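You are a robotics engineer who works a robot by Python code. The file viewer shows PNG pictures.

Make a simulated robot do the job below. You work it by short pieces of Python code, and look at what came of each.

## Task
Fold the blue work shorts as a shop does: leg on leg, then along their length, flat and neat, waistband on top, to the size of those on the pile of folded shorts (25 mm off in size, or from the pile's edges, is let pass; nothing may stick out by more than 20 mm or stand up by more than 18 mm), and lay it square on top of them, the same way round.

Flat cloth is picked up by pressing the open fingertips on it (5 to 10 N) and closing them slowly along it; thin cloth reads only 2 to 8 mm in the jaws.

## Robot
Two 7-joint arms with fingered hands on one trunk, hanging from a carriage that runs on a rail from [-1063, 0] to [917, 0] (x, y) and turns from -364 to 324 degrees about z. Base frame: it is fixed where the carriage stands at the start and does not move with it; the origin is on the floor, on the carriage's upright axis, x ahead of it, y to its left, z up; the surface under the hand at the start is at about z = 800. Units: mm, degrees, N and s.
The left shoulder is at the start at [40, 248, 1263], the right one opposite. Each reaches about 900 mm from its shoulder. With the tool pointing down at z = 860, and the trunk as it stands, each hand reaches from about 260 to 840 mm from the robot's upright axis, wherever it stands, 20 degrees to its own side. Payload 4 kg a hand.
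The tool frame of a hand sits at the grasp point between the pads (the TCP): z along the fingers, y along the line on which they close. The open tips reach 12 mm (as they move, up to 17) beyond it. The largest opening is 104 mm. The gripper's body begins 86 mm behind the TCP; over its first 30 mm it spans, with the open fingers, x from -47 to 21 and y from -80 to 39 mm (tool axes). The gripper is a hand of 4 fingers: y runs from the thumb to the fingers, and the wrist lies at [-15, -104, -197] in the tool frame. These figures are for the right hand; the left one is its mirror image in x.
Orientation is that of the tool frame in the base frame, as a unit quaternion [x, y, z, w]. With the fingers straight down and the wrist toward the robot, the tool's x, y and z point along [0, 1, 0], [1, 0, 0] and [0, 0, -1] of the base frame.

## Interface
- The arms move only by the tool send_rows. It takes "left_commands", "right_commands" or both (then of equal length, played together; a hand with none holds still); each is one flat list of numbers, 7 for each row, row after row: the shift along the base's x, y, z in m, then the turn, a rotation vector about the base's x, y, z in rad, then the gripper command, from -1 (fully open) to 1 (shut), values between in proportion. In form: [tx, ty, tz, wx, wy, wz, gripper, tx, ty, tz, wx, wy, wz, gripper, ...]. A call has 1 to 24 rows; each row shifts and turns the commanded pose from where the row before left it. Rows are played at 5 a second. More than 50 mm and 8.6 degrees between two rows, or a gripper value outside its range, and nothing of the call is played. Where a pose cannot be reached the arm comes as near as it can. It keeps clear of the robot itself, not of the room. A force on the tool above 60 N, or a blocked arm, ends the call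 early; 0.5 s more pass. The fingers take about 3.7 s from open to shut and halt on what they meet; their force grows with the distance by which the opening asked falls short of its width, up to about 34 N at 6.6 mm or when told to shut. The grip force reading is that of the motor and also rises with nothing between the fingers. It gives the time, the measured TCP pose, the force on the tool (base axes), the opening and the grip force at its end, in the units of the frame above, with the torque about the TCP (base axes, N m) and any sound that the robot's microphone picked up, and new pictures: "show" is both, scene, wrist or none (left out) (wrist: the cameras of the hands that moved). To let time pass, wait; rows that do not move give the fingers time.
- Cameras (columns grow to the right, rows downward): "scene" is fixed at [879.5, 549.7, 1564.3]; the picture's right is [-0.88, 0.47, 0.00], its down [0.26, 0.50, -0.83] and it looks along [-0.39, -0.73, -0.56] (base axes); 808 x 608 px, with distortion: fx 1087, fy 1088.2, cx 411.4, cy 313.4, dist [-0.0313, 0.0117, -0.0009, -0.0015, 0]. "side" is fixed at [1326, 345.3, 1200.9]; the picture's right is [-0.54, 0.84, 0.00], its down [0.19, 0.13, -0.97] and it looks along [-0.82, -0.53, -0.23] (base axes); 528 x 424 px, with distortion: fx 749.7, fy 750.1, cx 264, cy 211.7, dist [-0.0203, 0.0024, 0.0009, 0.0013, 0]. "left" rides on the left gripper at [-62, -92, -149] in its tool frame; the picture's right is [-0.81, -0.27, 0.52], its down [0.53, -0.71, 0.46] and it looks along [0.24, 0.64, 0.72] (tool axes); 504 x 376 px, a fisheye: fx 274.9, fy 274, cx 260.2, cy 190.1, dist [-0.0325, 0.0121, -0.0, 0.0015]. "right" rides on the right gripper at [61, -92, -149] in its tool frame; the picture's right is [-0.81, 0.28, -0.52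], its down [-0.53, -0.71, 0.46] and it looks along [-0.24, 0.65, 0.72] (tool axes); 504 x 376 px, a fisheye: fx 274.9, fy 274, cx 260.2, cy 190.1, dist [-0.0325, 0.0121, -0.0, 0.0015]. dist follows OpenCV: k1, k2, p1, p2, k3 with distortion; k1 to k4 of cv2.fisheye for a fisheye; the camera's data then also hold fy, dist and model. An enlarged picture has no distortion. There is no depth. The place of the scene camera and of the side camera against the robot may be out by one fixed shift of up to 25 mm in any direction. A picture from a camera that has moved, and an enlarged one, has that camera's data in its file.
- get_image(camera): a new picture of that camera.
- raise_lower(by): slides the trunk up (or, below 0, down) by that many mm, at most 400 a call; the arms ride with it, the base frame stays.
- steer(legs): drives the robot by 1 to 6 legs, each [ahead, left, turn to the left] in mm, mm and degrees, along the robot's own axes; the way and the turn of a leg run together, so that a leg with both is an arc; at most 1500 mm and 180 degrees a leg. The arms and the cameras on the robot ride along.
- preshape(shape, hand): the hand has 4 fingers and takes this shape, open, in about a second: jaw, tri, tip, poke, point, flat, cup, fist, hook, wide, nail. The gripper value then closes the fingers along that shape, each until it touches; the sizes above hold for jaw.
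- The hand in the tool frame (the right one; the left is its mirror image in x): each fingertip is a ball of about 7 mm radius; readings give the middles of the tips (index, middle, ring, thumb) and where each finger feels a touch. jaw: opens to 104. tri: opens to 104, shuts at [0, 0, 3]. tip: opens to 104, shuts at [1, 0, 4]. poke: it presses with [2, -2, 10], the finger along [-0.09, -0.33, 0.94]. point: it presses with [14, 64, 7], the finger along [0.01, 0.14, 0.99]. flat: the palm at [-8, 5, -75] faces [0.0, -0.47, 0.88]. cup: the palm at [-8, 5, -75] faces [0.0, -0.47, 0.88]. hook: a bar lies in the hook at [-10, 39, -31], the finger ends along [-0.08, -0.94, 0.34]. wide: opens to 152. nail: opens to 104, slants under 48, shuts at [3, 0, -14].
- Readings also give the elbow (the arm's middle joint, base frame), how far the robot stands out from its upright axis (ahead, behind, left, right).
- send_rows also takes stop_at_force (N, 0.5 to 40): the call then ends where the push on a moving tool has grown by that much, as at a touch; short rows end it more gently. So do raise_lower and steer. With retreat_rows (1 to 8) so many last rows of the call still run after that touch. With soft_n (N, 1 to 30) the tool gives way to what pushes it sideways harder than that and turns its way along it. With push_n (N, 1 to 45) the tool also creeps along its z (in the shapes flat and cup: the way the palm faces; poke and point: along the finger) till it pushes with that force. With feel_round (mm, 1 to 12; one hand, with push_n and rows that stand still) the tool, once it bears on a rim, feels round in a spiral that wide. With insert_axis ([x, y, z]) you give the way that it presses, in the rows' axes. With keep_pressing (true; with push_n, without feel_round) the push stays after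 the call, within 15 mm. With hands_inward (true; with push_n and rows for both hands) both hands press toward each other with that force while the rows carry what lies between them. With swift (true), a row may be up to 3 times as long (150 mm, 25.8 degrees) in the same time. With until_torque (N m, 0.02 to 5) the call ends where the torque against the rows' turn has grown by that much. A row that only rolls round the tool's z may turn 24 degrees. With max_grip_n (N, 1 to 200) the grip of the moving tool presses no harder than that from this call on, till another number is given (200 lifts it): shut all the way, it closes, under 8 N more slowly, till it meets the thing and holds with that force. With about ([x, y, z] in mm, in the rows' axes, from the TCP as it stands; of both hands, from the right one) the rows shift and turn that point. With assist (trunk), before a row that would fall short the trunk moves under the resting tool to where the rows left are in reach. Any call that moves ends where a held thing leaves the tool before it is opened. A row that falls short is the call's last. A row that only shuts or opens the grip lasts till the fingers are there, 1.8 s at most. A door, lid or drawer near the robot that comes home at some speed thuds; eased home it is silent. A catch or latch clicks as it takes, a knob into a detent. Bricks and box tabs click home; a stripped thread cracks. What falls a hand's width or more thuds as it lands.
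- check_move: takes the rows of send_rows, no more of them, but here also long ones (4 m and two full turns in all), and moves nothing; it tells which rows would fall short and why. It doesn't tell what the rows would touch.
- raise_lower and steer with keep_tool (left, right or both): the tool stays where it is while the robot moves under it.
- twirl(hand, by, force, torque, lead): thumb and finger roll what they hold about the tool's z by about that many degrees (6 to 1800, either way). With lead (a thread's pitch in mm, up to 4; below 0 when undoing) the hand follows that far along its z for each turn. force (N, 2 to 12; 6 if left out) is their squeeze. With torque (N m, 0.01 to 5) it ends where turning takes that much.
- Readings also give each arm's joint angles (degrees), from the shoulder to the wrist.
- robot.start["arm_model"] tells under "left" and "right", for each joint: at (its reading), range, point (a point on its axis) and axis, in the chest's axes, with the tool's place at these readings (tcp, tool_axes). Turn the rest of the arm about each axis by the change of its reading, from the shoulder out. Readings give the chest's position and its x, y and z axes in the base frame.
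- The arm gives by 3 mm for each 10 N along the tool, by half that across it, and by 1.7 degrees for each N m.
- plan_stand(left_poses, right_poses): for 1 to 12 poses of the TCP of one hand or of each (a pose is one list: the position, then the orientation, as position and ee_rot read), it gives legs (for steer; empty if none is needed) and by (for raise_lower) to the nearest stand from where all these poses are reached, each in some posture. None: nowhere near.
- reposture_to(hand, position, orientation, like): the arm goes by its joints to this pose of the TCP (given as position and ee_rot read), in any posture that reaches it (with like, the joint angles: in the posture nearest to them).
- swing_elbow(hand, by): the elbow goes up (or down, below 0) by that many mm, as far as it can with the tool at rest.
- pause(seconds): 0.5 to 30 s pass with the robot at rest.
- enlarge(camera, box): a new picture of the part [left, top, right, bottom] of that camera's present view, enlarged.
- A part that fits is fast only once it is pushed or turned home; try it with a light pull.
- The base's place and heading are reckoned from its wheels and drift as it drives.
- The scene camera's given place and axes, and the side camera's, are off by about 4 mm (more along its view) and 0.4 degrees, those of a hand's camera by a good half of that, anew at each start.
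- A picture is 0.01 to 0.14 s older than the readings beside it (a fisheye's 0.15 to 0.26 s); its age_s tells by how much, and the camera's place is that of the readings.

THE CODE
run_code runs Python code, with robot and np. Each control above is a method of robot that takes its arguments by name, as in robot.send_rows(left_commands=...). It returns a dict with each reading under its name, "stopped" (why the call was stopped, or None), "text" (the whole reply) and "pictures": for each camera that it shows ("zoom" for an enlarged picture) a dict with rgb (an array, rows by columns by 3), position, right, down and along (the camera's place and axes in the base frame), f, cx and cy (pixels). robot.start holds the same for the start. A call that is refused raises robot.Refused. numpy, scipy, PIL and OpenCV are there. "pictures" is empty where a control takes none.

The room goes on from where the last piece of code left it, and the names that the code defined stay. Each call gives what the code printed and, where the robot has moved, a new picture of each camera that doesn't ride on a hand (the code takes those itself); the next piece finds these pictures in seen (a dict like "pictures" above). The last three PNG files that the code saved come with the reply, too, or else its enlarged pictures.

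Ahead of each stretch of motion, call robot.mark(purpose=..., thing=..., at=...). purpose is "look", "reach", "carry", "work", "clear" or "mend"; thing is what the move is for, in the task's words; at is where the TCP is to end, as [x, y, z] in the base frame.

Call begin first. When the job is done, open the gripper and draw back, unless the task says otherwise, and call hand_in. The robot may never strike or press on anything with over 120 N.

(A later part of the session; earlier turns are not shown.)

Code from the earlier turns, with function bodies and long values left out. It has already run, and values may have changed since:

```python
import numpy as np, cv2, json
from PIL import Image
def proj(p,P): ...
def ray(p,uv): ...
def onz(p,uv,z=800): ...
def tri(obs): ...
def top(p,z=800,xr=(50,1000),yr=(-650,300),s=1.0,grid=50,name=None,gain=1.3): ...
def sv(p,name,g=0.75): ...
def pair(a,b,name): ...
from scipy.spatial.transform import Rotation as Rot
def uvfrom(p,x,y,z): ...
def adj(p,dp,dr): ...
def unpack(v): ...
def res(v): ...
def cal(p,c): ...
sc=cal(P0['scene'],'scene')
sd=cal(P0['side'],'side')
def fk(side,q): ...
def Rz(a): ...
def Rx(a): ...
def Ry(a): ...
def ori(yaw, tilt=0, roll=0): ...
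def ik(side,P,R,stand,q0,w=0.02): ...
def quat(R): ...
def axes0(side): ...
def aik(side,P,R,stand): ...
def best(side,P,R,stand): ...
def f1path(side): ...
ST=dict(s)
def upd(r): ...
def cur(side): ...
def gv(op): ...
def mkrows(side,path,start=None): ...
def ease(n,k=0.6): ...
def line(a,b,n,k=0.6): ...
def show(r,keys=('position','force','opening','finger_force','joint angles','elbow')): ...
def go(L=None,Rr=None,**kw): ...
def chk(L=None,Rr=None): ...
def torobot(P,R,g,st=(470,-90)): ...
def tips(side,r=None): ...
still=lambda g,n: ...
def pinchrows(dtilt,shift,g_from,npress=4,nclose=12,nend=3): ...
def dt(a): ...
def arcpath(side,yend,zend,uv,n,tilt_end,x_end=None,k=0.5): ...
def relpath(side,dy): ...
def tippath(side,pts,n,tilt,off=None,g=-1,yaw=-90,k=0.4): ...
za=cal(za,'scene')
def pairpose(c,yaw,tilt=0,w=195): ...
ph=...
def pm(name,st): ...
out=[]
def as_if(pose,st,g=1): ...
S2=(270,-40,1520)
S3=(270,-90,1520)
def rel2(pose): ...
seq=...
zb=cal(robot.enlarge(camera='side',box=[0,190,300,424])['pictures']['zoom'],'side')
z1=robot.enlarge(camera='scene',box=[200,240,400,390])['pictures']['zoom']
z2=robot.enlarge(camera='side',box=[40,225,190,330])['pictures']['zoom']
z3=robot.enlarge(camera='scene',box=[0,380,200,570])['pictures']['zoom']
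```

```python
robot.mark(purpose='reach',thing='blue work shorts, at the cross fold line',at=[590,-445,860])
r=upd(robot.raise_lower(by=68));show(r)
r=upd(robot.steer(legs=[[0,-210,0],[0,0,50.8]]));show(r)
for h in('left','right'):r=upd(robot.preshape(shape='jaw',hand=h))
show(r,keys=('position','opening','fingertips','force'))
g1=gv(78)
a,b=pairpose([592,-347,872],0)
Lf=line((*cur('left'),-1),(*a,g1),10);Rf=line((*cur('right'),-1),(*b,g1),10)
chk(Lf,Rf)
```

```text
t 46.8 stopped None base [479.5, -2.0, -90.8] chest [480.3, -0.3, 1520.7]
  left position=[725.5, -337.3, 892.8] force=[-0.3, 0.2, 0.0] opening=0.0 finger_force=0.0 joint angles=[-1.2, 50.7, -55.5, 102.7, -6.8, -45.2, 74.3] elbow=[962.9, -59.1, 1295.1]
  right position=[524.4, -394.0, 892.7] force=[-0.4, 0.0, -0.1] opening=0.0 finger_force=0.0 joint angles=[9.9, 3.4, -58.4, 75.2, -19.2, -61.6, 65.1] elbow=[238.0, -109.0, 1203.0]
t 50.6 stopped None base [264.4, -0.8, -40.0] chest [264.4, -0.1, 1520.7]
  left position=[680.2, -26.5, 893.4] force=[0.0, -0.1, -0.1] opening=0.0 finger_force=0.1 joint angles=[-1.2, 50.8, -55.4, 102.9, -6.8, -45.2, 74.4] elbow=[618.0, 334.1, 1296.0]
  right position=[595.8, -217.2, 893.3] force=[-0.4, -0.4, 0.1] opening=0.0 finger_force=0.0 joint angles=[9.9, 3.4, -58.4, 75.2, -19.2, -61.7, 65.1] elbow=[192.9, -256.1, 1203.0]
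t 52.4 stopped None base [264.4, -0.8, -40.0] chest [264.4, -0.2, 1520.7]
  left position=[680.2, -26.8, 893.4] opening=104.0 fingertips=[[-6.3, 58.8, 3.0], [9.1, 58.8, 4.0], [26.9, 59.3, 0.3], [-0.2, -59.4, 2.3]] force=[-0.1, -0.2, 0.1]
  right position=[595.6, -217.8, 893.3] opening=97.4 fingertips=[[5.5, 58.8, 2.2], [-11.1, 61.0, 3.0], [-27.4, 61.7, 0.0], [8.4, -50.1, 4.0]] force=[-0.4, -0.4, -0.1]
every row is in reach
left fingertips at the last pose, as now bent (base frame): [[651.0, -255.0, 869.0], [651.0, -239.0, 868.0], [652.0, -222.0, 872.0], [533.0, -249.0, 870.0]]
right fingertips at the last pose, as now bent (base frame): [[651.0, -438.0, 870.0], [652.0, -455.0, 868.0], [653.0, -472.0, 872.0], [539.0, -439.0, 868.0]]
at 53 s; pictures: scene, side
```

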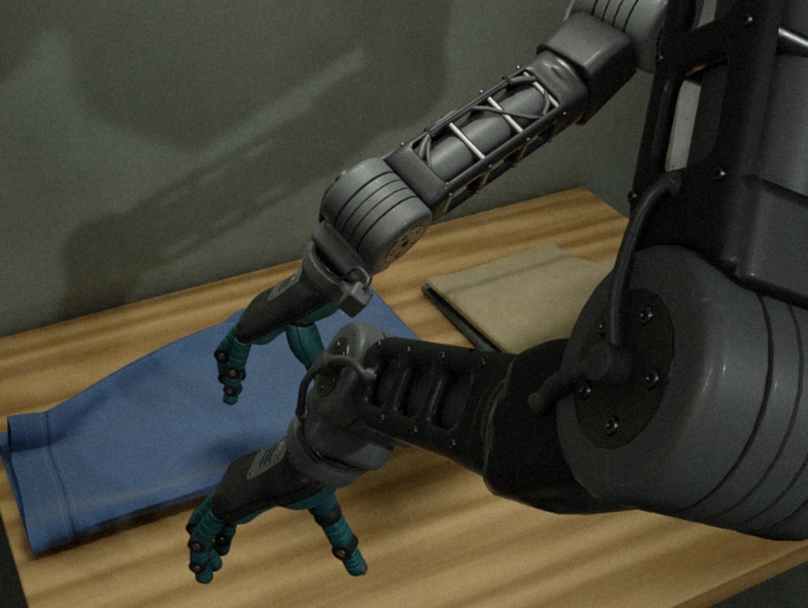

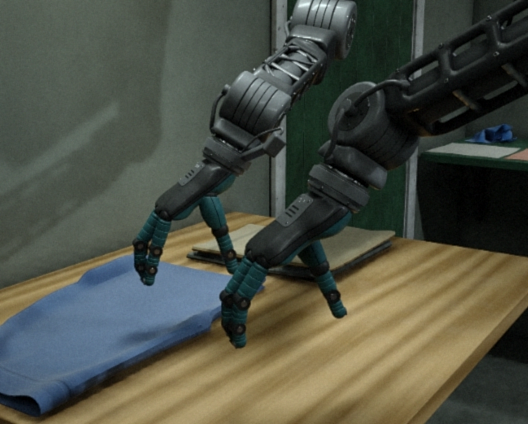

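```python
robot.mark(purpose='reach',thing='blue work shorts, at the cross fold line',at=[592,-445,872])
r=go(Lf,Rf,show='wrist')
print(tips('left'),tips('right'),ST['left_fingertips'],ST['right_fingertips'])
pl,pr=r['pictures']['left'],r['pictures']['right']
sv(pl,'left.png');sv(pr,'right.png')
pair(top(pl,z=812,xr=(400,900),yr=(-560,-160),s=1.5,gain=1.6),top(pr,z=812,xr=(400,900),yr=(-560,-160),s=1.5,gain=1.6),'c.png')
```

```text
t 55.6 stopped None base [264.4, -0.8, -40.0] chest [264.4, -0.2, 1520.7]
  left position=[591.5, -248.9, 871.9] force=[0.0, 0.0, 0.0] opening=79.0 finger_force=0.0 joint angles=[9.9, -1.2, -53.8, 65.4, -30.6, -77.0, 102.1] elbow=[491.1, 91.2, 1205.0]
  right position=[591.5, -444.6, 872.2] force=[-0.1, -0.4, 0.0] opening=77.1 finger_force=0.0 joint angles=[39.1, 25.4, -81.0, 57.1, 57.9, -18.3, -3.4] elbow=[211.2, -428.0, 1286.0]
  | left joints allow a turn about the tool's z of: [110.0, -10.0]
  | right joints allow a turn about the tool's z of: [0.0, 0.0]
[[ 638.1 -255.   868.6]
 [ 637.4 -237.6  868. ]
 [ 638.2 -221.6  871.9]
 [ 544.7 -248.1  869. ]] [[ 637.9 -438.9  868.5]
 [ 637.2 -455.3  867.9]
 [ 637.4 -472.1  872.4]
 [ 544.7 -444.3  869.5]] [[-6.2, 46.6, 3.4], [11.2, 45.9, 4.0], [27.2, 46.8, 0.1], [0.9, -46.8, 2.8]] [[5.7, 46.4, 3.4], [-10.7, 45.7, 4.0], [-27.5, 45.9, -0.5], [0.3, -46.8, 3.0]]
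at 56 s; pictures: scene, side, left.png, right.png, c.png
```

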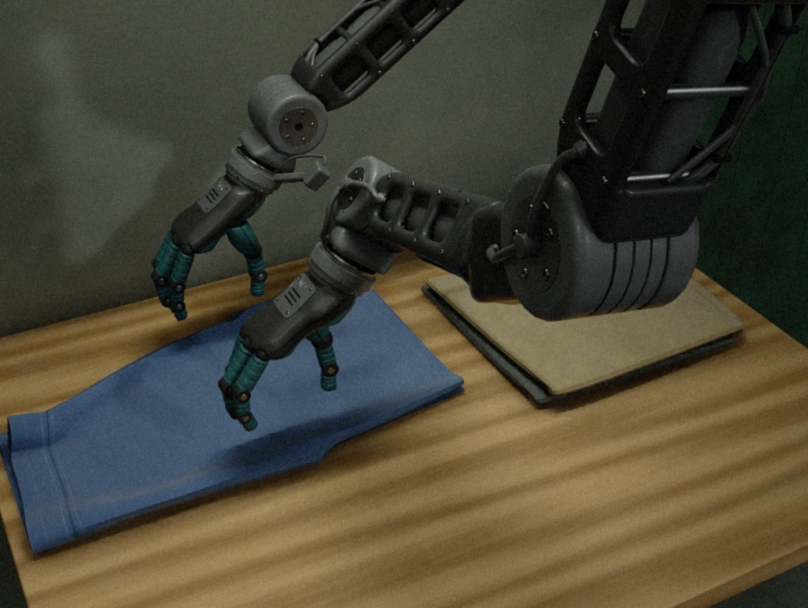

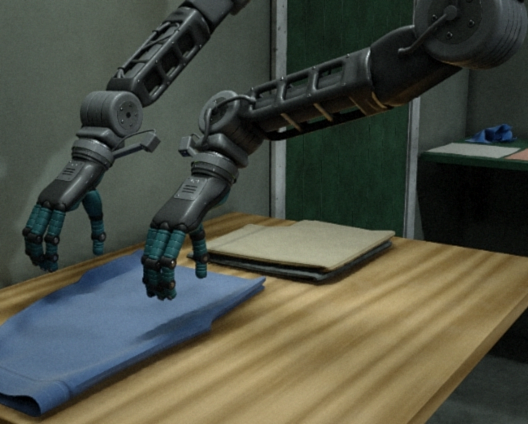

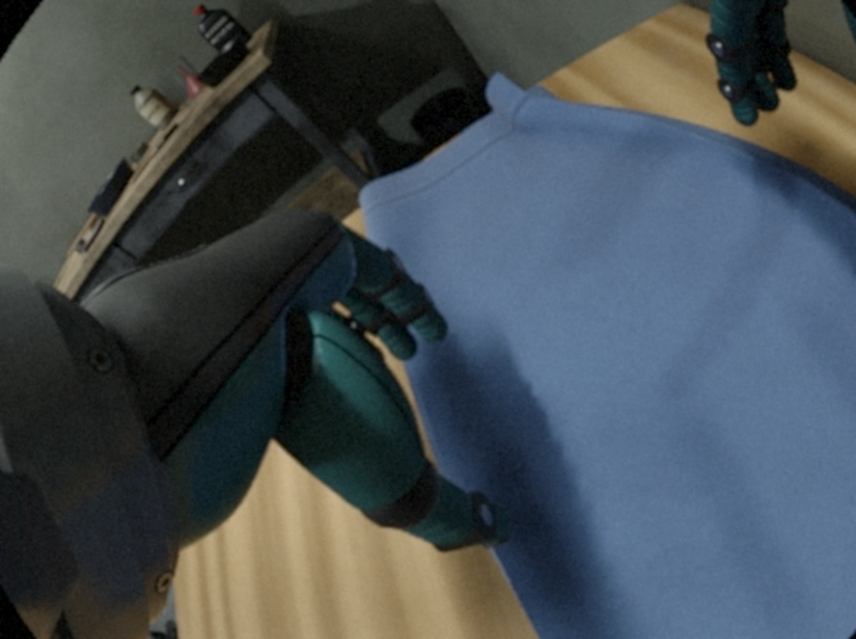

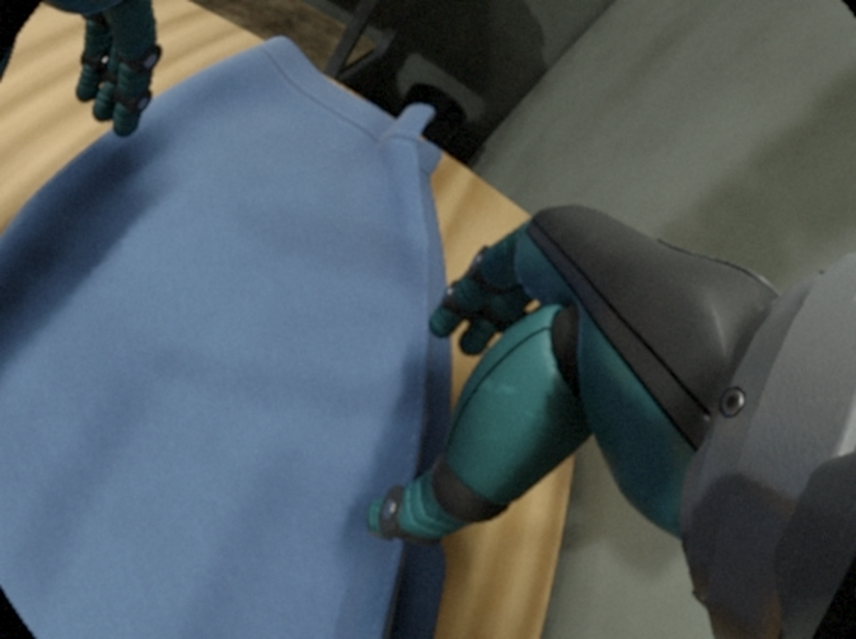

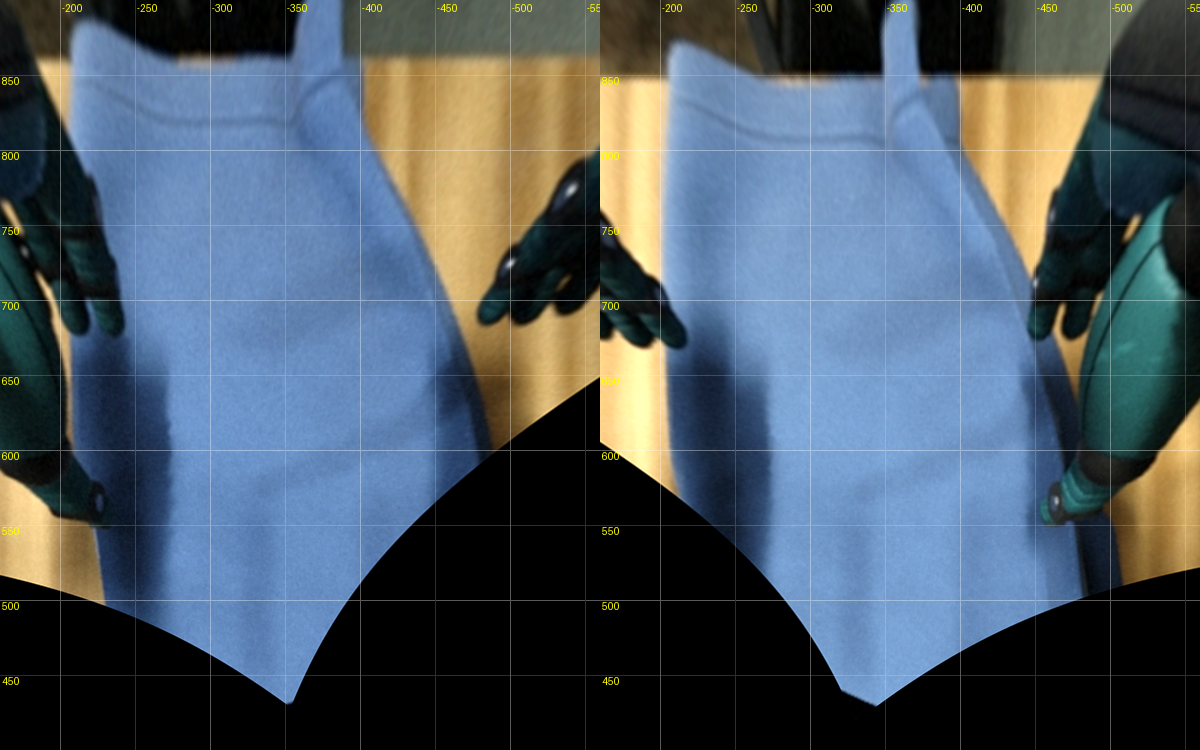

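```python
zl=robot.enlarge(camera='left',box=[200,20,380,150])['pictures']['zoom'];sv(zl,'a.png',0.7)
zr=robot.enlarge(camera='right',box=[140,10,310,150])['pictures']['zoom'];sv(zr,'b.png',0.7)
zr2=robot.enlarge(camera='right',box=[170,150,330,376])['pictures']['zoom'];sv(zr2,'c.png',0.6)
```

```text
at 56 s; pictures: a.png, b.png, c.png
```

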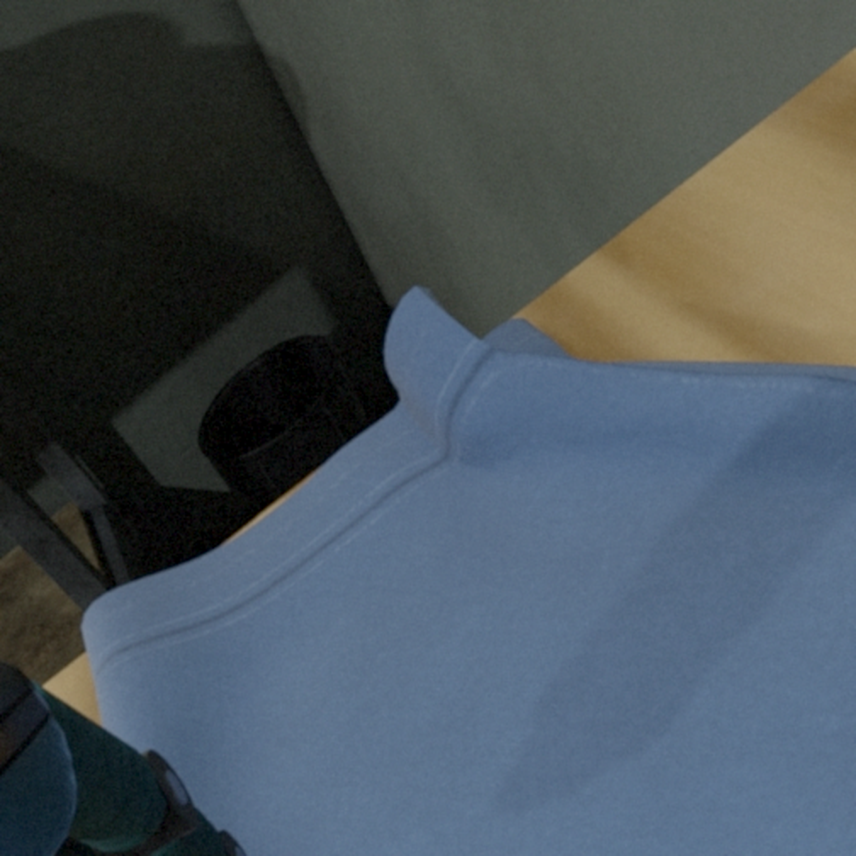

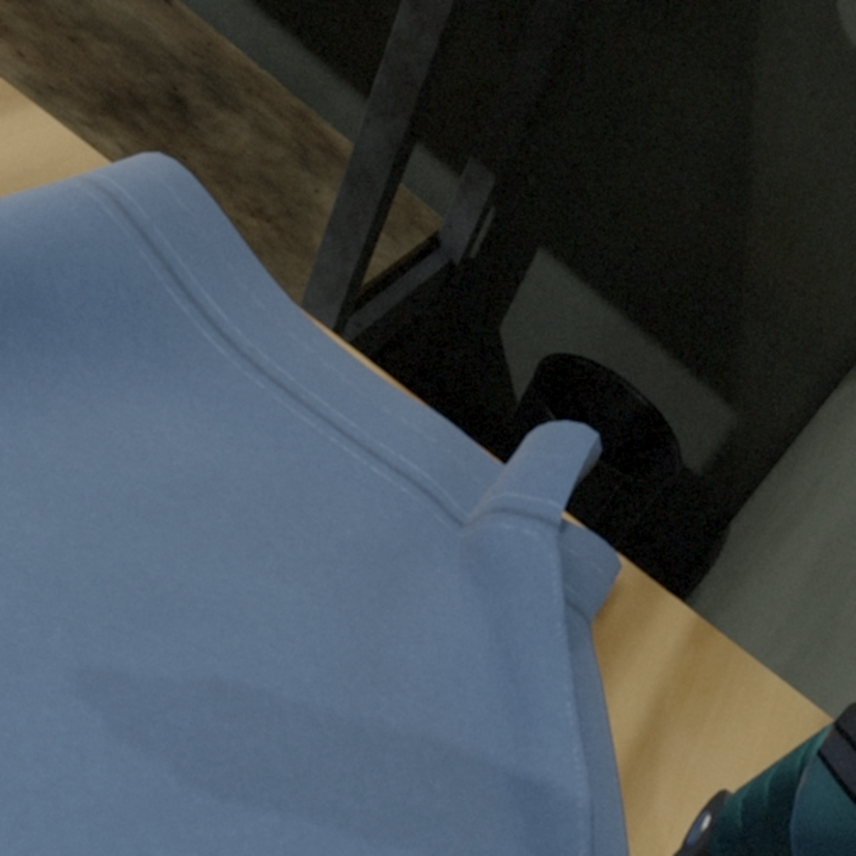

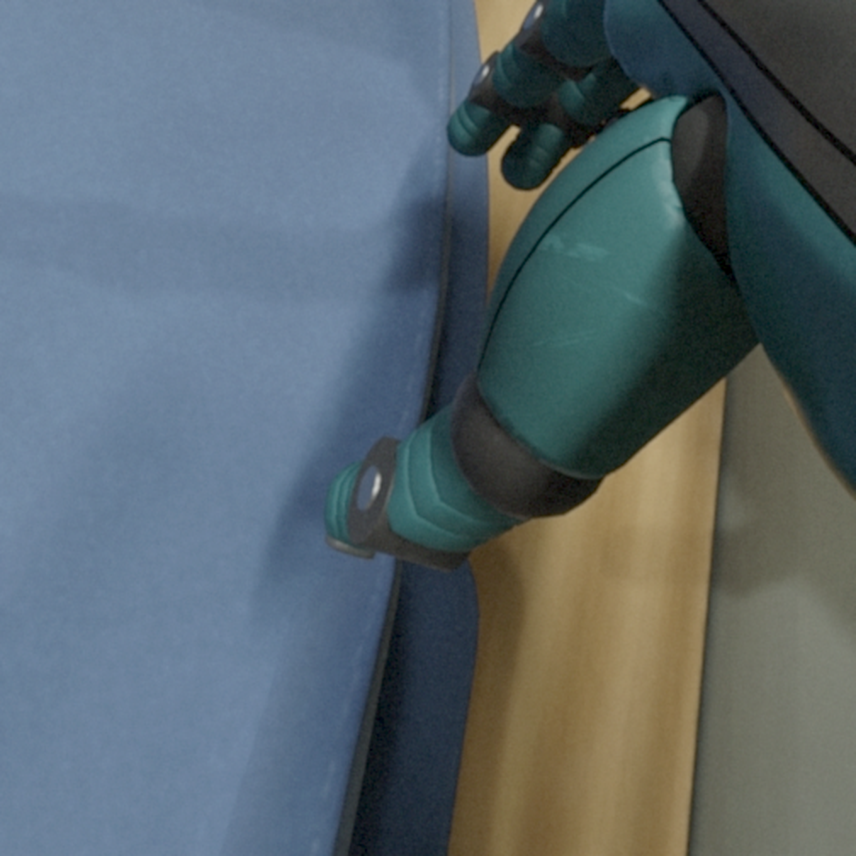

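```python
z1c=cal(z1,'scene');z2c=cal(z2,'side');z3c=cal(z3,'scene')
print('top notch in',tri([(z1c,(143,322)),(z2c,(222/1.7,388/1.7))]))
print('top notch out',tri([(z1c,(205,268)),(z2c,(283/1.7,322/1.7))]))
print('top hem corner',tri([(z1c,(642,111)),(z2c,(602/1.7,190/1.7))]))
print('top hem kink',tri([(z1c,(690,192)),(z2c,(682/1.7,256/1.7))]))
print('low notch',onz(z1c,[(100,333),(140,293)],808))
print('top waist corner',tri([(z3c,(51,116)),(zl,(420/1.7,287/1.7)),(zr,(585/1.7,425/1.7))]))
print('top wb bottom',tri([(z3c,(175,100)),(zl,(487/1.7,345/1.7)),(zr,(560/1.7,515/1.7))]))
print('kink wb bottom',tri([(z3c,(186,212)),(zl,(444/1.7,456/1.7)),(zr,(465/1.7,526/1.7))]))
print('low waist corner',tri([(z3c,(9,176)),(zl,(522/1.7,320/1.7)),(zr,(620/1.7,565/1.7))]))
sn=cal(robot.get_image(camera='scene')['pictures']['scene'],'scene')
print('R thumb seen',tri([(sc,(258,289)),(sd,(99,250))]),'L thumb',tri([(sc,(329,384)),(sd,(201,273))]))
for p,u in[(zr2,[(440,290),(400,560),(345,800),(487,260),(478,600),(450,840)])]:
    print(onz(p,np.array(u[:3])/1.7,826),onz(p,np.array(u[3:])/1.7,809))
```

```text
top notch in (array([ 565.4, -466.6,  823.1]), array([0.1, 0.1]))
top notch out (array([ 545.1, -465.5,  835.9]), array([0.7, 0.7]))
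top hem corner (array([ 388.9, -497.8,  828.3]), array([0.3, 0.3]))
top hem kink (array([ 385.2, -471.4,  811.9]), array([0.5, 0.5]))
low notch [[ 572.5 -488.6  808. ]
 [ 554.6 -503.3  808. ]]
top waist corner (array([ 839.4, -370. ,  849. ]), array([1.7, 3.8, 5.1]))
top wb bottom (array([ 803.2, -375.8,  839.4]), array([0.7, 2.8, 2.1]))
kink wb bottom (array([ 809.8, -352.2,  812.5]), array([0.7, 3.3, 2.7]))
low waist corner (array([ 856.4, -401.5,  807.2]), array([0.8, 2.7, 3.5]))
R thumb seen (array([ 542. , -441. ,  872.7]), array([0.9, 0.9])) L thumb (array([ 539.9, -247.1,  869.1]), array([0.2, 0.2]))
[[ 616.2 -457.7  826. ]
 [ 549.4 -471.   826. ]
 [ 505.3 -475.5  826. ]] [[ 644.4 -475.8  809. ]
 [ 553.3 -503.   809. ]
 [ 506.1 -511.2  809. ]]
at 56 s; pictures: none, as the robot has not moved
```

```python
Rg=ori(0,0.5)
Lf=line((*cur('left'),g1),([592,-250,824],Rg,g1),7)+line(([592,-250,824],Rg,g1),([592,-250,820],Rg,g1),7,k=0)
pts=[[591.5,-438,864],[591.5,-429,854],[591.5,-421,844],[591.5,-416,835],[591.5,-414,827],[591.5,-415,822],[591.5,-418,819.5]]+[[591.5,y,819] for y in(-423,-428,-433,-438,-442,-445,-447)]
Rf=[(np.array(p,float),Rg,g1) for p in pts]
c=chk(Lf,Rf)
if 'every row' in c['text']:
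    robot.mark(purpose='reach',thing='blue work shorts, at the cross fold line',at=[591.5,-447,817])
    r=go(Lf,Rf)
    r=upd(robot.send_rows(left_commands=still(g1,4),right_commands=still(g1,4),push_n=8,show='wrist'));show(r,keys=('position','force','torque','opening','joint angles','elbow'))
    pl,pr=r['pictures']['left'],r['pictures']['right']
    sv(pl,'left.png');sv(pr,'right.png')
    pair(top(pl,z=810,xr=(400,900),yr=(-560,-160),s=1.5,gain=1.6),top(pr,z=810,xr=(400,900),yr=(-560,-160),s=1.5,gain=1.6),'c.png')
```

```text
every row is in reach
left fingertips at the last pose, as now bent (base frame): [[638.0, -257.0, 816.0], [638.0, -240.0, 816.0], [639.0, -224.0, 820.0], [545.0, -250.0, 817.0]]
right fingertips at the last pose, as now bent (base frame): [[638.0, -441.0, 816.0], [638.0, -458.0, 816.0], [638.0, -474.0, 820.0], [545.0, -447.0, 815.0]]
t 58.8 stopped None base [264.4, -0.8, -40.0] chest [264.6, -0.3, 1520.7]
  left position=[592.3, -250.5, 820.0] force=[-0.1, -0.1, -0.1] opening=79.1 finger_force=0.0 joint angles=[24.2, -1.6, -79.5, 48.0, -10.6, -71.6, 120.1] elbow=[535.1, 44.1, 1228.0]
  right position=[592.1, -447.2, 819.7] force=[0.0, -0.1, 0.4] opening=77.1 finger_force=0.0 joint angles=[36.8, 14.6, -79.1, 35.3, 96.8, -12.3, -47.2] elbow=[249.9, -382.8, 1266.9]
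  | left joints allow a turn about the tool's z of: [150.0, -10.0]
  | right joints allow a turn about the tool's z of: [0.0, 0.0]
t 60.1 stopped None base [264.4, -0.8, -40.0] chest [264.6, -0.4, 1520.8]
  left position=[592.7, -251.4, 814.1] force=[-1.1, 2.0, 8.1] torque=[0.07, -0.08, 0.04] opening=77.8 joint angles=[24.2, -3.0, -79.4, 44.9, -11.0, -70.1, 120.5] elbow=[530.0, 38.0, 1228.9]
  right position=[594.2, -447.6, 813.6] force=[-1.3, 0.4, 9.5] torque=[0.01, 0.2, 0.0] opening=79.7 joint angles=[35.6, 11.6, -73.7, 30.2, 100.7, -13.9, -56.7] elbow=[259.2, -369.4, 1262.1]
  | left joints allow a turn about the tool's z of: [150.0, -10.0]
  | right joints allow a turn about the tool's z of: [0.0, 0.0]
at 60 s; pictures: scene, side, left.png, right.png, c.png
```

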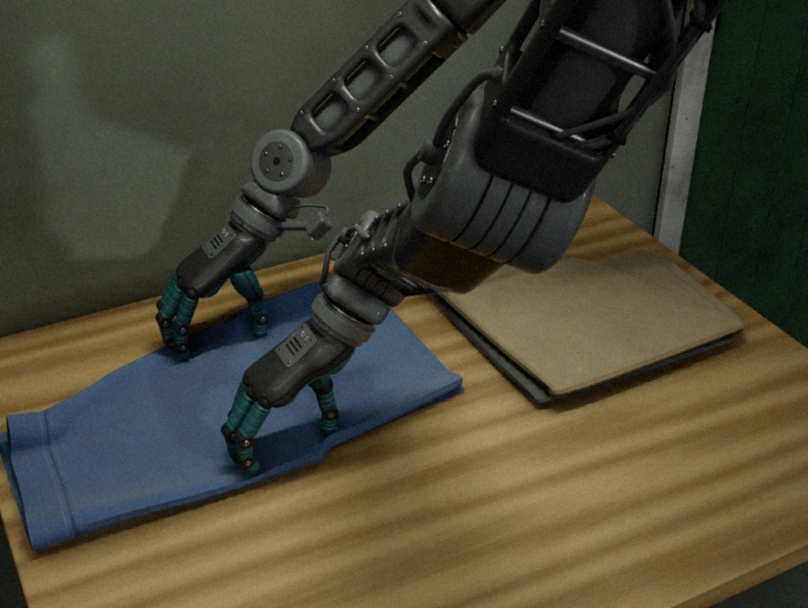

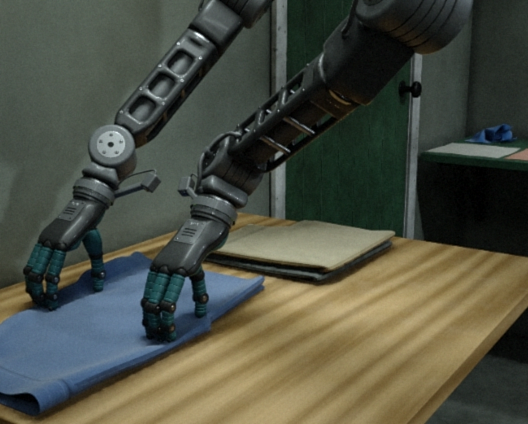

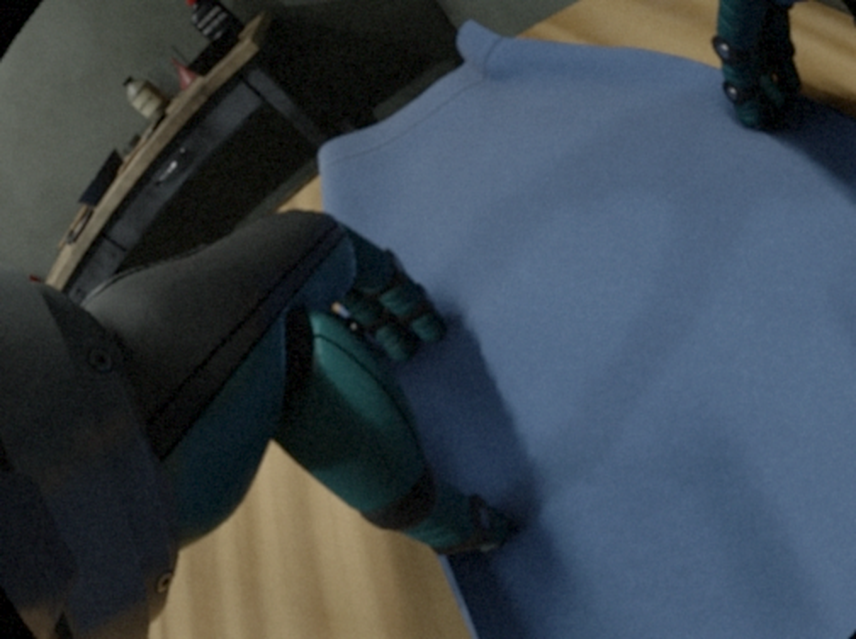

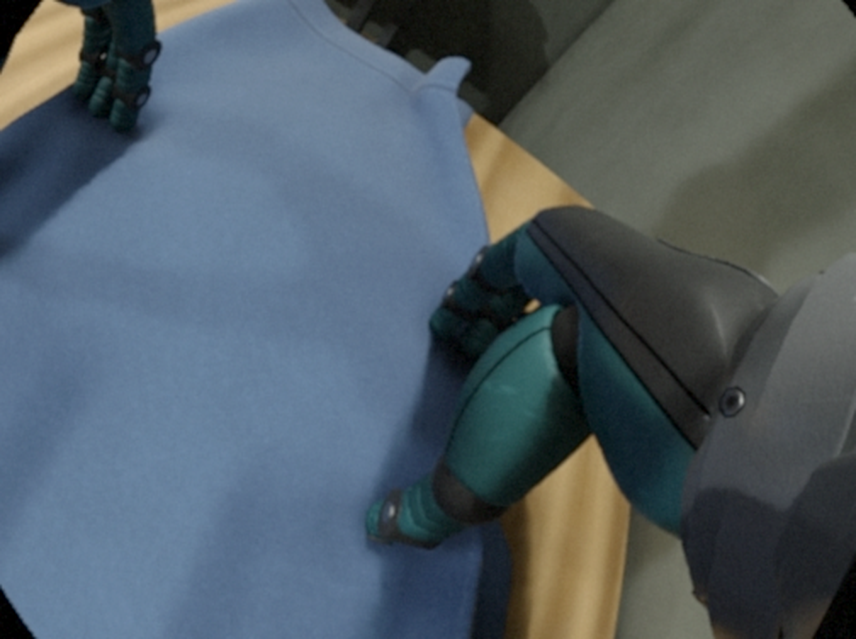

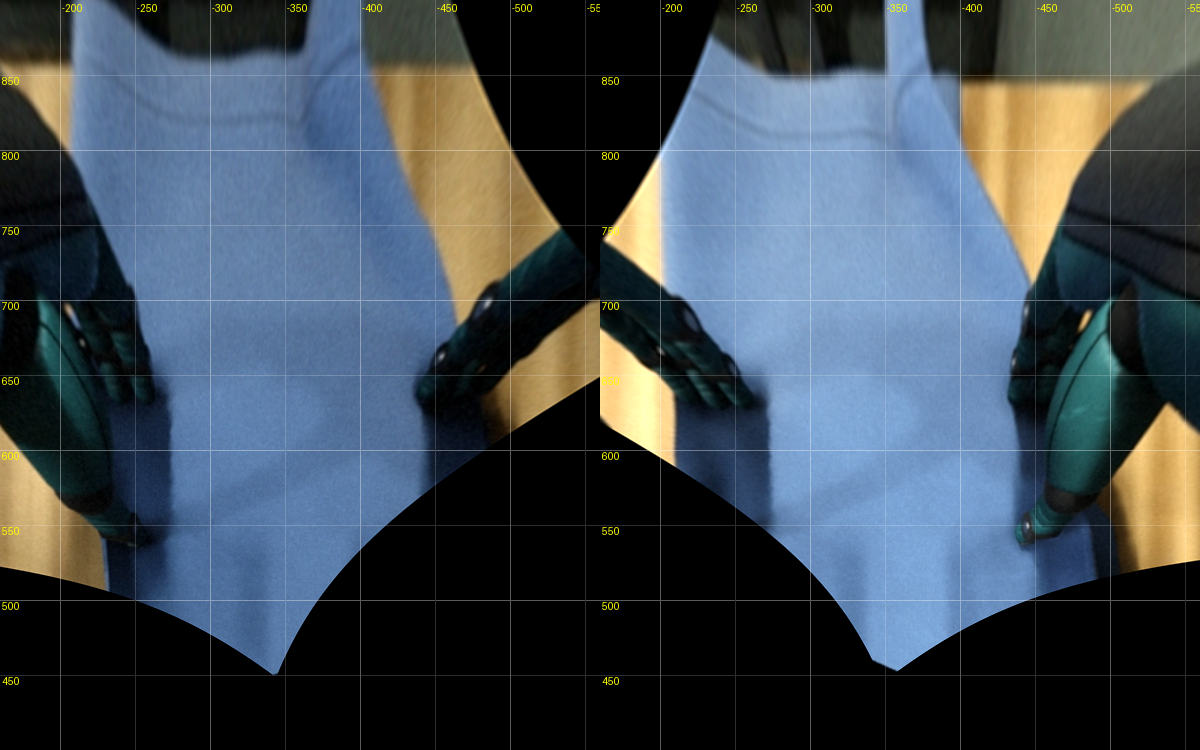

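```python
d0=lambda a:Rot.from_matrix(ori(0,a)@ori(0).T).as_rotvec()
robot.mark(purpose='work',thing='blue work shorts: pinch the cross fold',at=[592,-447,815])
r=upd(robot.send_rows(left_commands=pinchrows(d0(0.1),[0,0,0],g1,2,18,4),right_commands=pinchrows(d0(-0.5),[-1.5,0,0],g1,2,18,4),push_n=8,show='wrist'))
show(r,keys=('position','force','torque','opening','finger_force','fingertips'))
pl,pr=r['pictures']['left'],r['pictures']['right']
sv(pl,'left.png');sv(pr,'right.png')
sv(robot.enlarge(camera='scene',box=[130,280,430,510])['pictures']['zoom'],'a.png',0.6)
```

```text
t 70.2 stopped None base [264.4, -0.8, -40.0] chest [265.0, -0.9, 1520.6]
  left position=[593.4, -254.1, 814.0] force=[0.4, -2.0, 8.3] torque=[-0.01, -0.07, -0.04] opening=8.1 finger_force=34.1 fingertips=[[-5.6, 12.4, 3.2], [11.7, 11.3, 3.1], [28.2, 9.0, 0.6], [-1.0, -4.9, 0.8]]
  right position=[593.7, -447.4, 814.5] force=[0.7, 1.3, 8.5] torque=[0.1, -0.11, 0.09] opening=7.0 finger_force=33.5 fingertips=[[4.8, 11.7, 3.5], [-10.6, 13.6, 4.8], [-28.0, 6.7, 1.0], [1.0, -6.7, 1.1]]
  | left joints allow a turn about the tool's z of: [150.0, -10.0]
  | right joints allow a turn about the tool's z of: [0.0, 0.0]
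at 70 s; pictures: scene, side, left.png, right.png, a.png
```

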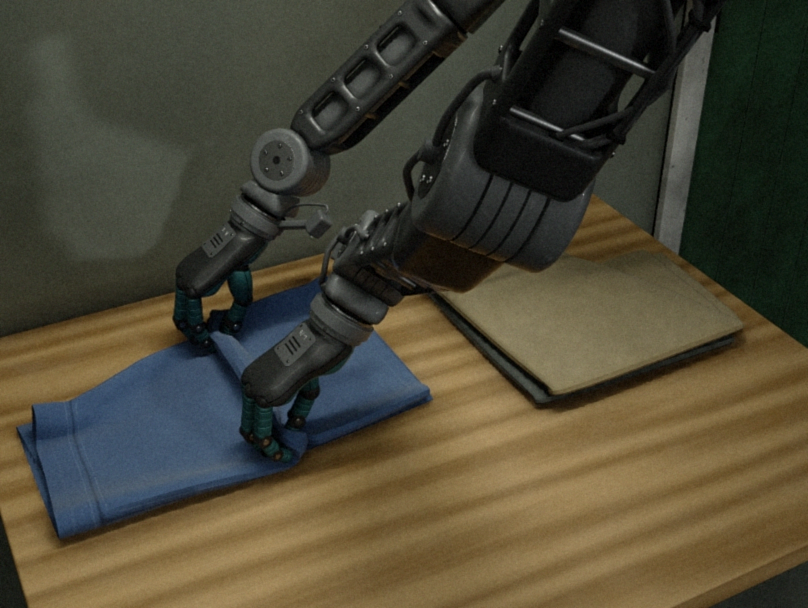

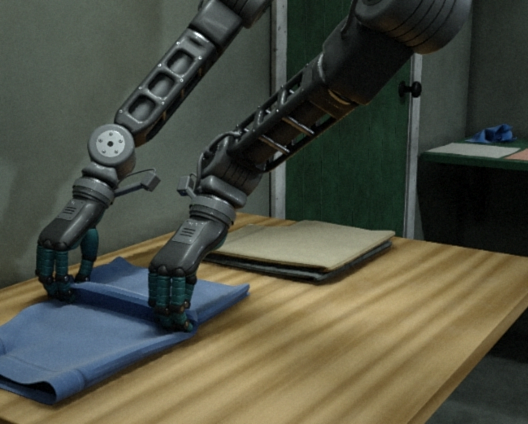

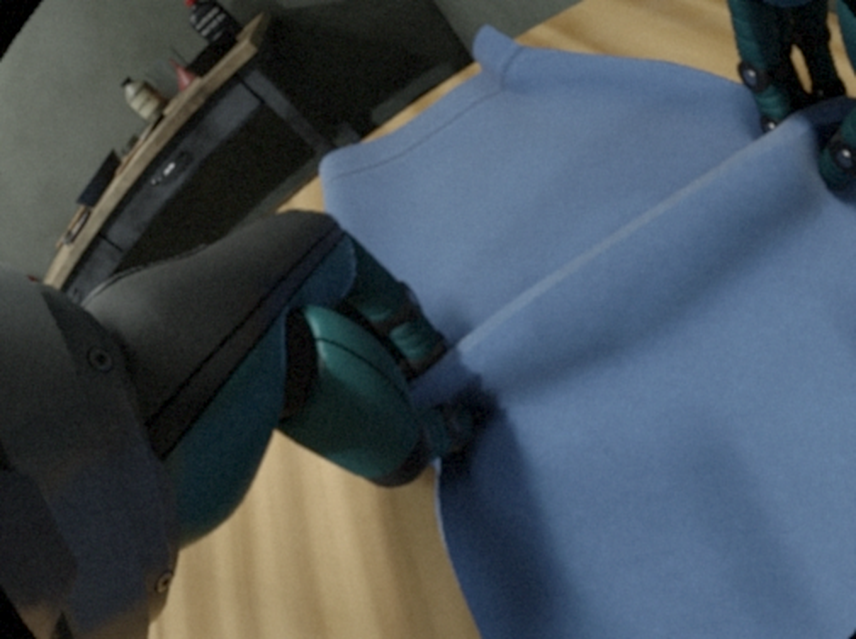

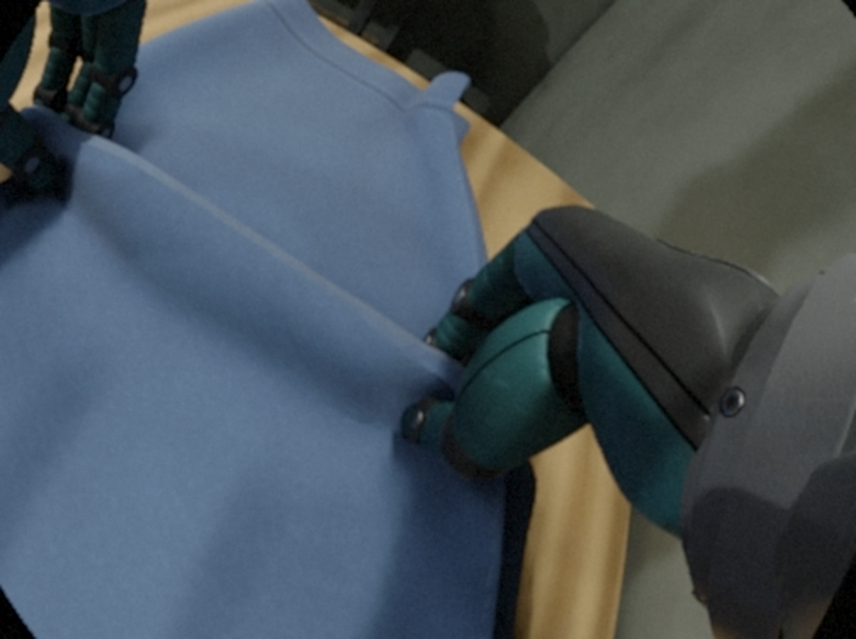

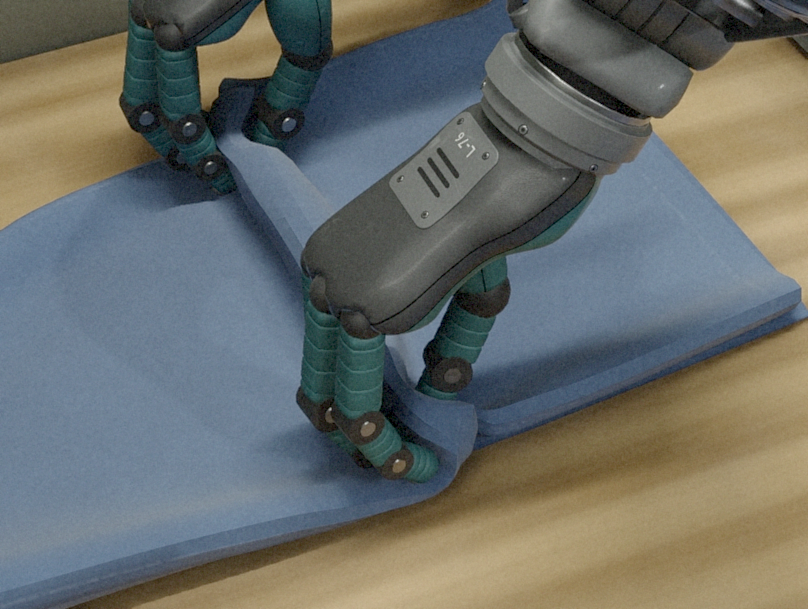

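```python
W=194.0
a,b=pairpose([593.5,-350.7,930],0,0,W)
Lf=line((*cur('left'),1),(*a,1),9);Rf=line((*cur('right'),1),(*b,1),9)
robot.mark(purpose='work',thing='blue work shorts: lift at the cross fold so they fold along their length',at=b[0].round().tolist())
r=go(Lf,Rf,show='wrist')
pl,pr=r['pictures']['left'],r['pictures']['right']
sv(robot.enlarge(camera='side',box=[0,150,300,424])['pictures']['zoom'],'b.png')
sv(robot.enlarge(camera='scene',box=[60,190,460,530])['pictures']['zoom'],'a.png',0.6)
```

```text
t 72.5 stopped None base [264.4, -0.8, -40.0] chest [264.1, -0.4, 1521.2]
  left position=[591.9, -250.7, 925.6] force=[0.0, -2.3, -0.8] opening=3.4 finger_force=34.3 joint angles=[27.3, 9.7, -79.0, 77.7, -4.5, -90.7, 114.3] elbow=[588.8, 81.9, 1235.0]
  right position=[589.8, -446.7, 928.3] force=[-0.1, 1.8, -1.1] opening=6.3 finger_force=33.9 joint angles=[43.1, 33.2, -83.2, 71.9, 48.3, -24.2, 11.2] elbow=[187.1, -460.0, 1312.9]
  | left joints allow a turn about the tool's z of: [130.0, -60.0]
  | right joints allow a turn about the tool's z of: [140.0, 0.0]
at 73 s; pictures: scene, side, b.png, a.png
```

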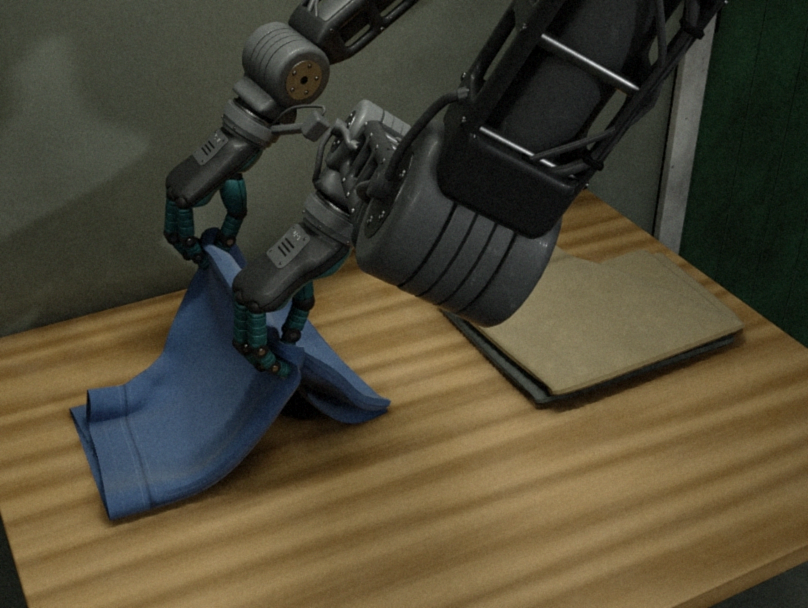

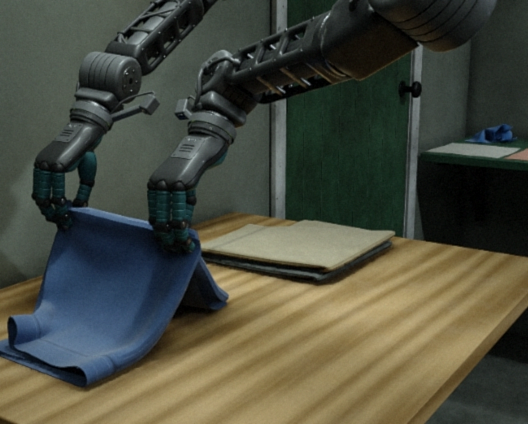

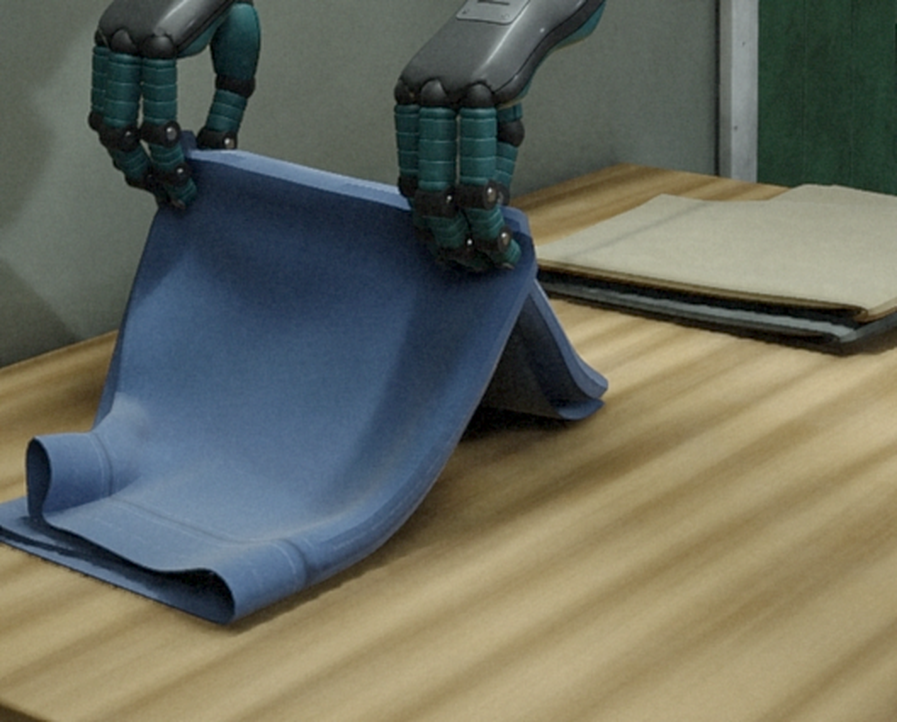

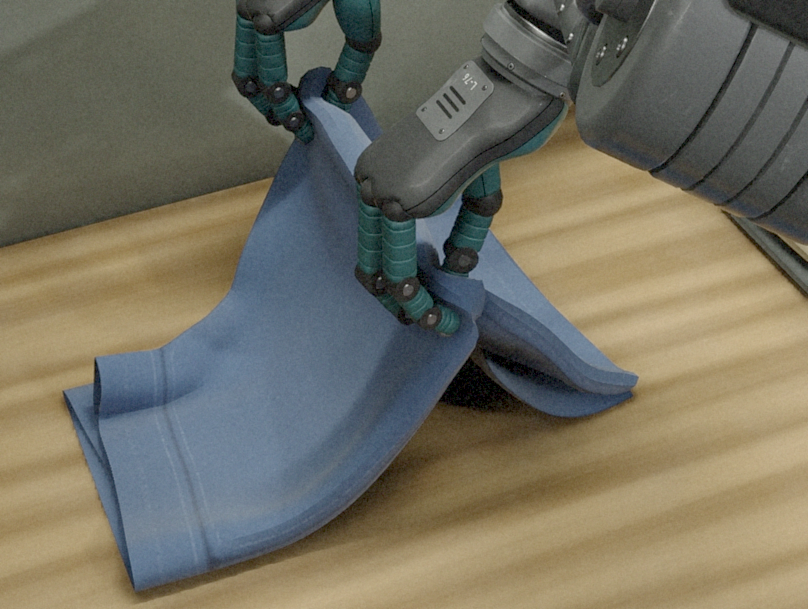

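```python
W=191.5
def ppath(keys,n,k=0.4):
    from scipy.interpolate import PchipInterpolator
    (Pl,Rl),(Pr,Rr_)=cur('left'),cur('right')
    e=Pl-Pr;yaw=np.degrees(np.arctan2(e[1],e[0]))-90
    zt=(Rl[:,2]+Rr_[:,2])/2;f=Rz(yaw)@[1,0,0];tilt=np.degrees(np.arctan2(zt@f,-zt[2]))
    K=np.array([list((Pl+Pr)/2)+[yaw,tilt,np.linalg.norm(e[:2])]]+[list(k_) for k_ in keys],float)
    dd=np.diff(K,axis=0);d=np.r_[0,np.cumsum(np.sqrt((dd[:,:3]**2).sum(1)+(dd[:,3]*2.5)**2+(dd[:,4]*2.5)**2))];cs=PchipInterpolator(d/d[-1],K)
    L=[];R=[]
    for t in ease(n,k):
        v=cs(min(t,1));a,b=pairpose(v[:3],v[3],v[4],v[5]);L.append((*a,1));R.append((*b,1))
    return L,R
def predict(side,path):
    q=np.array(ST[side+'_joint angles']);st=(ST['chest position'][0],ST['robot x, y, heading'][2],ST['chest position'][2]);o=[]
    for P,R,g in path:
        q,e,er,pts=ik(side,P,R,st,q,0.01);o.append(pts[3])
    return np.array(o),q
cO=np.array([264.4,0,0])+Rz(50)@np.array([178-264.4,-405,1088]);print(cO)
Lf,Rf=ppath([[585,-345,990,-4,0,W],[570,-340,1040,-15,0,W]],8)
el,q=predict('right',Rf);print(el[-1],q)
c=chk(Lf+[(*pairpose(cO,-38.5,0,W)[0],1)],Rf+[(*pairpose(cO,-38.5,0,W)[1],1)])
if 'every row' in c['text'] and el[:,1].min()>-510:
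    robot.mark(purpose='work',thing='blue work shorts: lift at the cross fold so they fold along their length',at=Rf[-1][0].round().tolist())
    r=go(Lf,Rf)
```

```text
[ 519.1 -326.5 1088. ]
[ 107.6 -482.7 1336.1] [ 36.7  48.1 -71.1 104.2  26.8 -46.3  41.9]
every row is in reach
left fingertips at the last pose, as now bent (base frame): [[585.0, -263.0, 1084.0], [595.0, -249.0, 1084.0], [601.0, -234.0, 1087.0], [574.0, -248.0, 1086.0]]
right fingertips at the last pose, as now bent (base frame): [[473.0, -406.0, 1083.0], [463.0, -417.0, 1083.0], [448.0, -428.0, 1086.0], [456.0, -397.0, 1086.0]]
t 75.1 stopped None base [264.4, -0.8, -40.0] chest [264.2, -0.3, 1520.7]
  left position=[594.7, -246.6, 1040.3] force=[0.0, -0.5, -1.3] opening=2.7 finger_force=33.9 joint angles=[33.7, 20.9, -79.6, 103.8, 0.7, -97.8, 101.1] elbow=[649.1, 114.0, 1262.9]
  right position=[545.2, -432.7, 1039.6] force=[-0.1, -0.2, -0.9] opening=6.2 finger_force=34.3 joint angles=[38.1, 47.7, -72.3, 103.7, 28.2, -46.3, 41.4] elbow=[109.0, -484.0, 1338.1]
  | left joints allow a turn about the tool's z of: [100.0, -30.0]
  | right joints allow a turn about the tool's z of: [110.0, -190.0]
at 75 s; pictures: scene, side
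```

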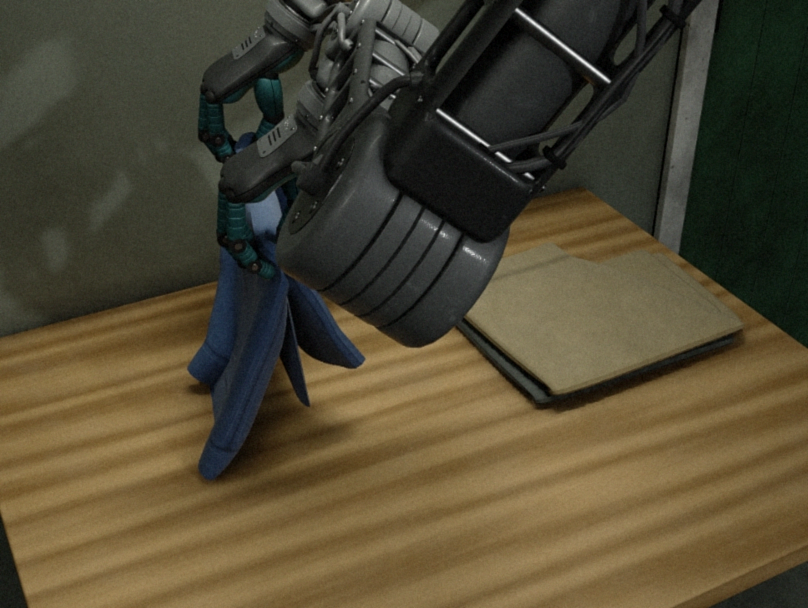

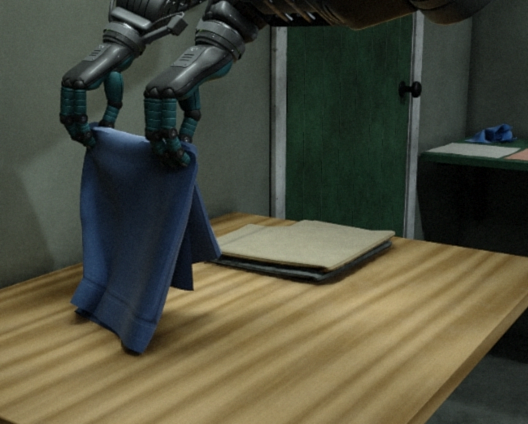

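```python
za=robot.enlarge(camera='scene',box=[120,150,440,500])['pictures']['zoom'];sv(za,'a.png',0.55)
zb=robot.enlarge(camera='side',box=[30,100,270,370])['pictures']['zoom'];sv(zb,'b.png',0.6)
pl=robot.get_image(camera='left')['pictures']['left'];pr=robot.get_image(camera='right')['pictures']['right']
pair(Image.fromarray((255*(pl['rgb']/255.)**.7).astype(np.uint8)),Image.fromarray((255*(pr['rgb']/255.)**.7).astype(np.uint8)),'c.png')
print(ST['left_fingertips'],ST['right_fingertips'])
```

```text
[[-5.9, 12.3, 5.0], [9.8, 10.2, 3.8], [27.4, 5.5, 0.8], [-1.5, -6.1, 2.1]] [[5.2, 12.7, 4.2], [-10.9, 12.6, 3.7], [-28.0, 6.7, 1.0], [-0.1, -5.5, 1.0]]
at 77 s; pictures: a.png, b.png, c.png
```

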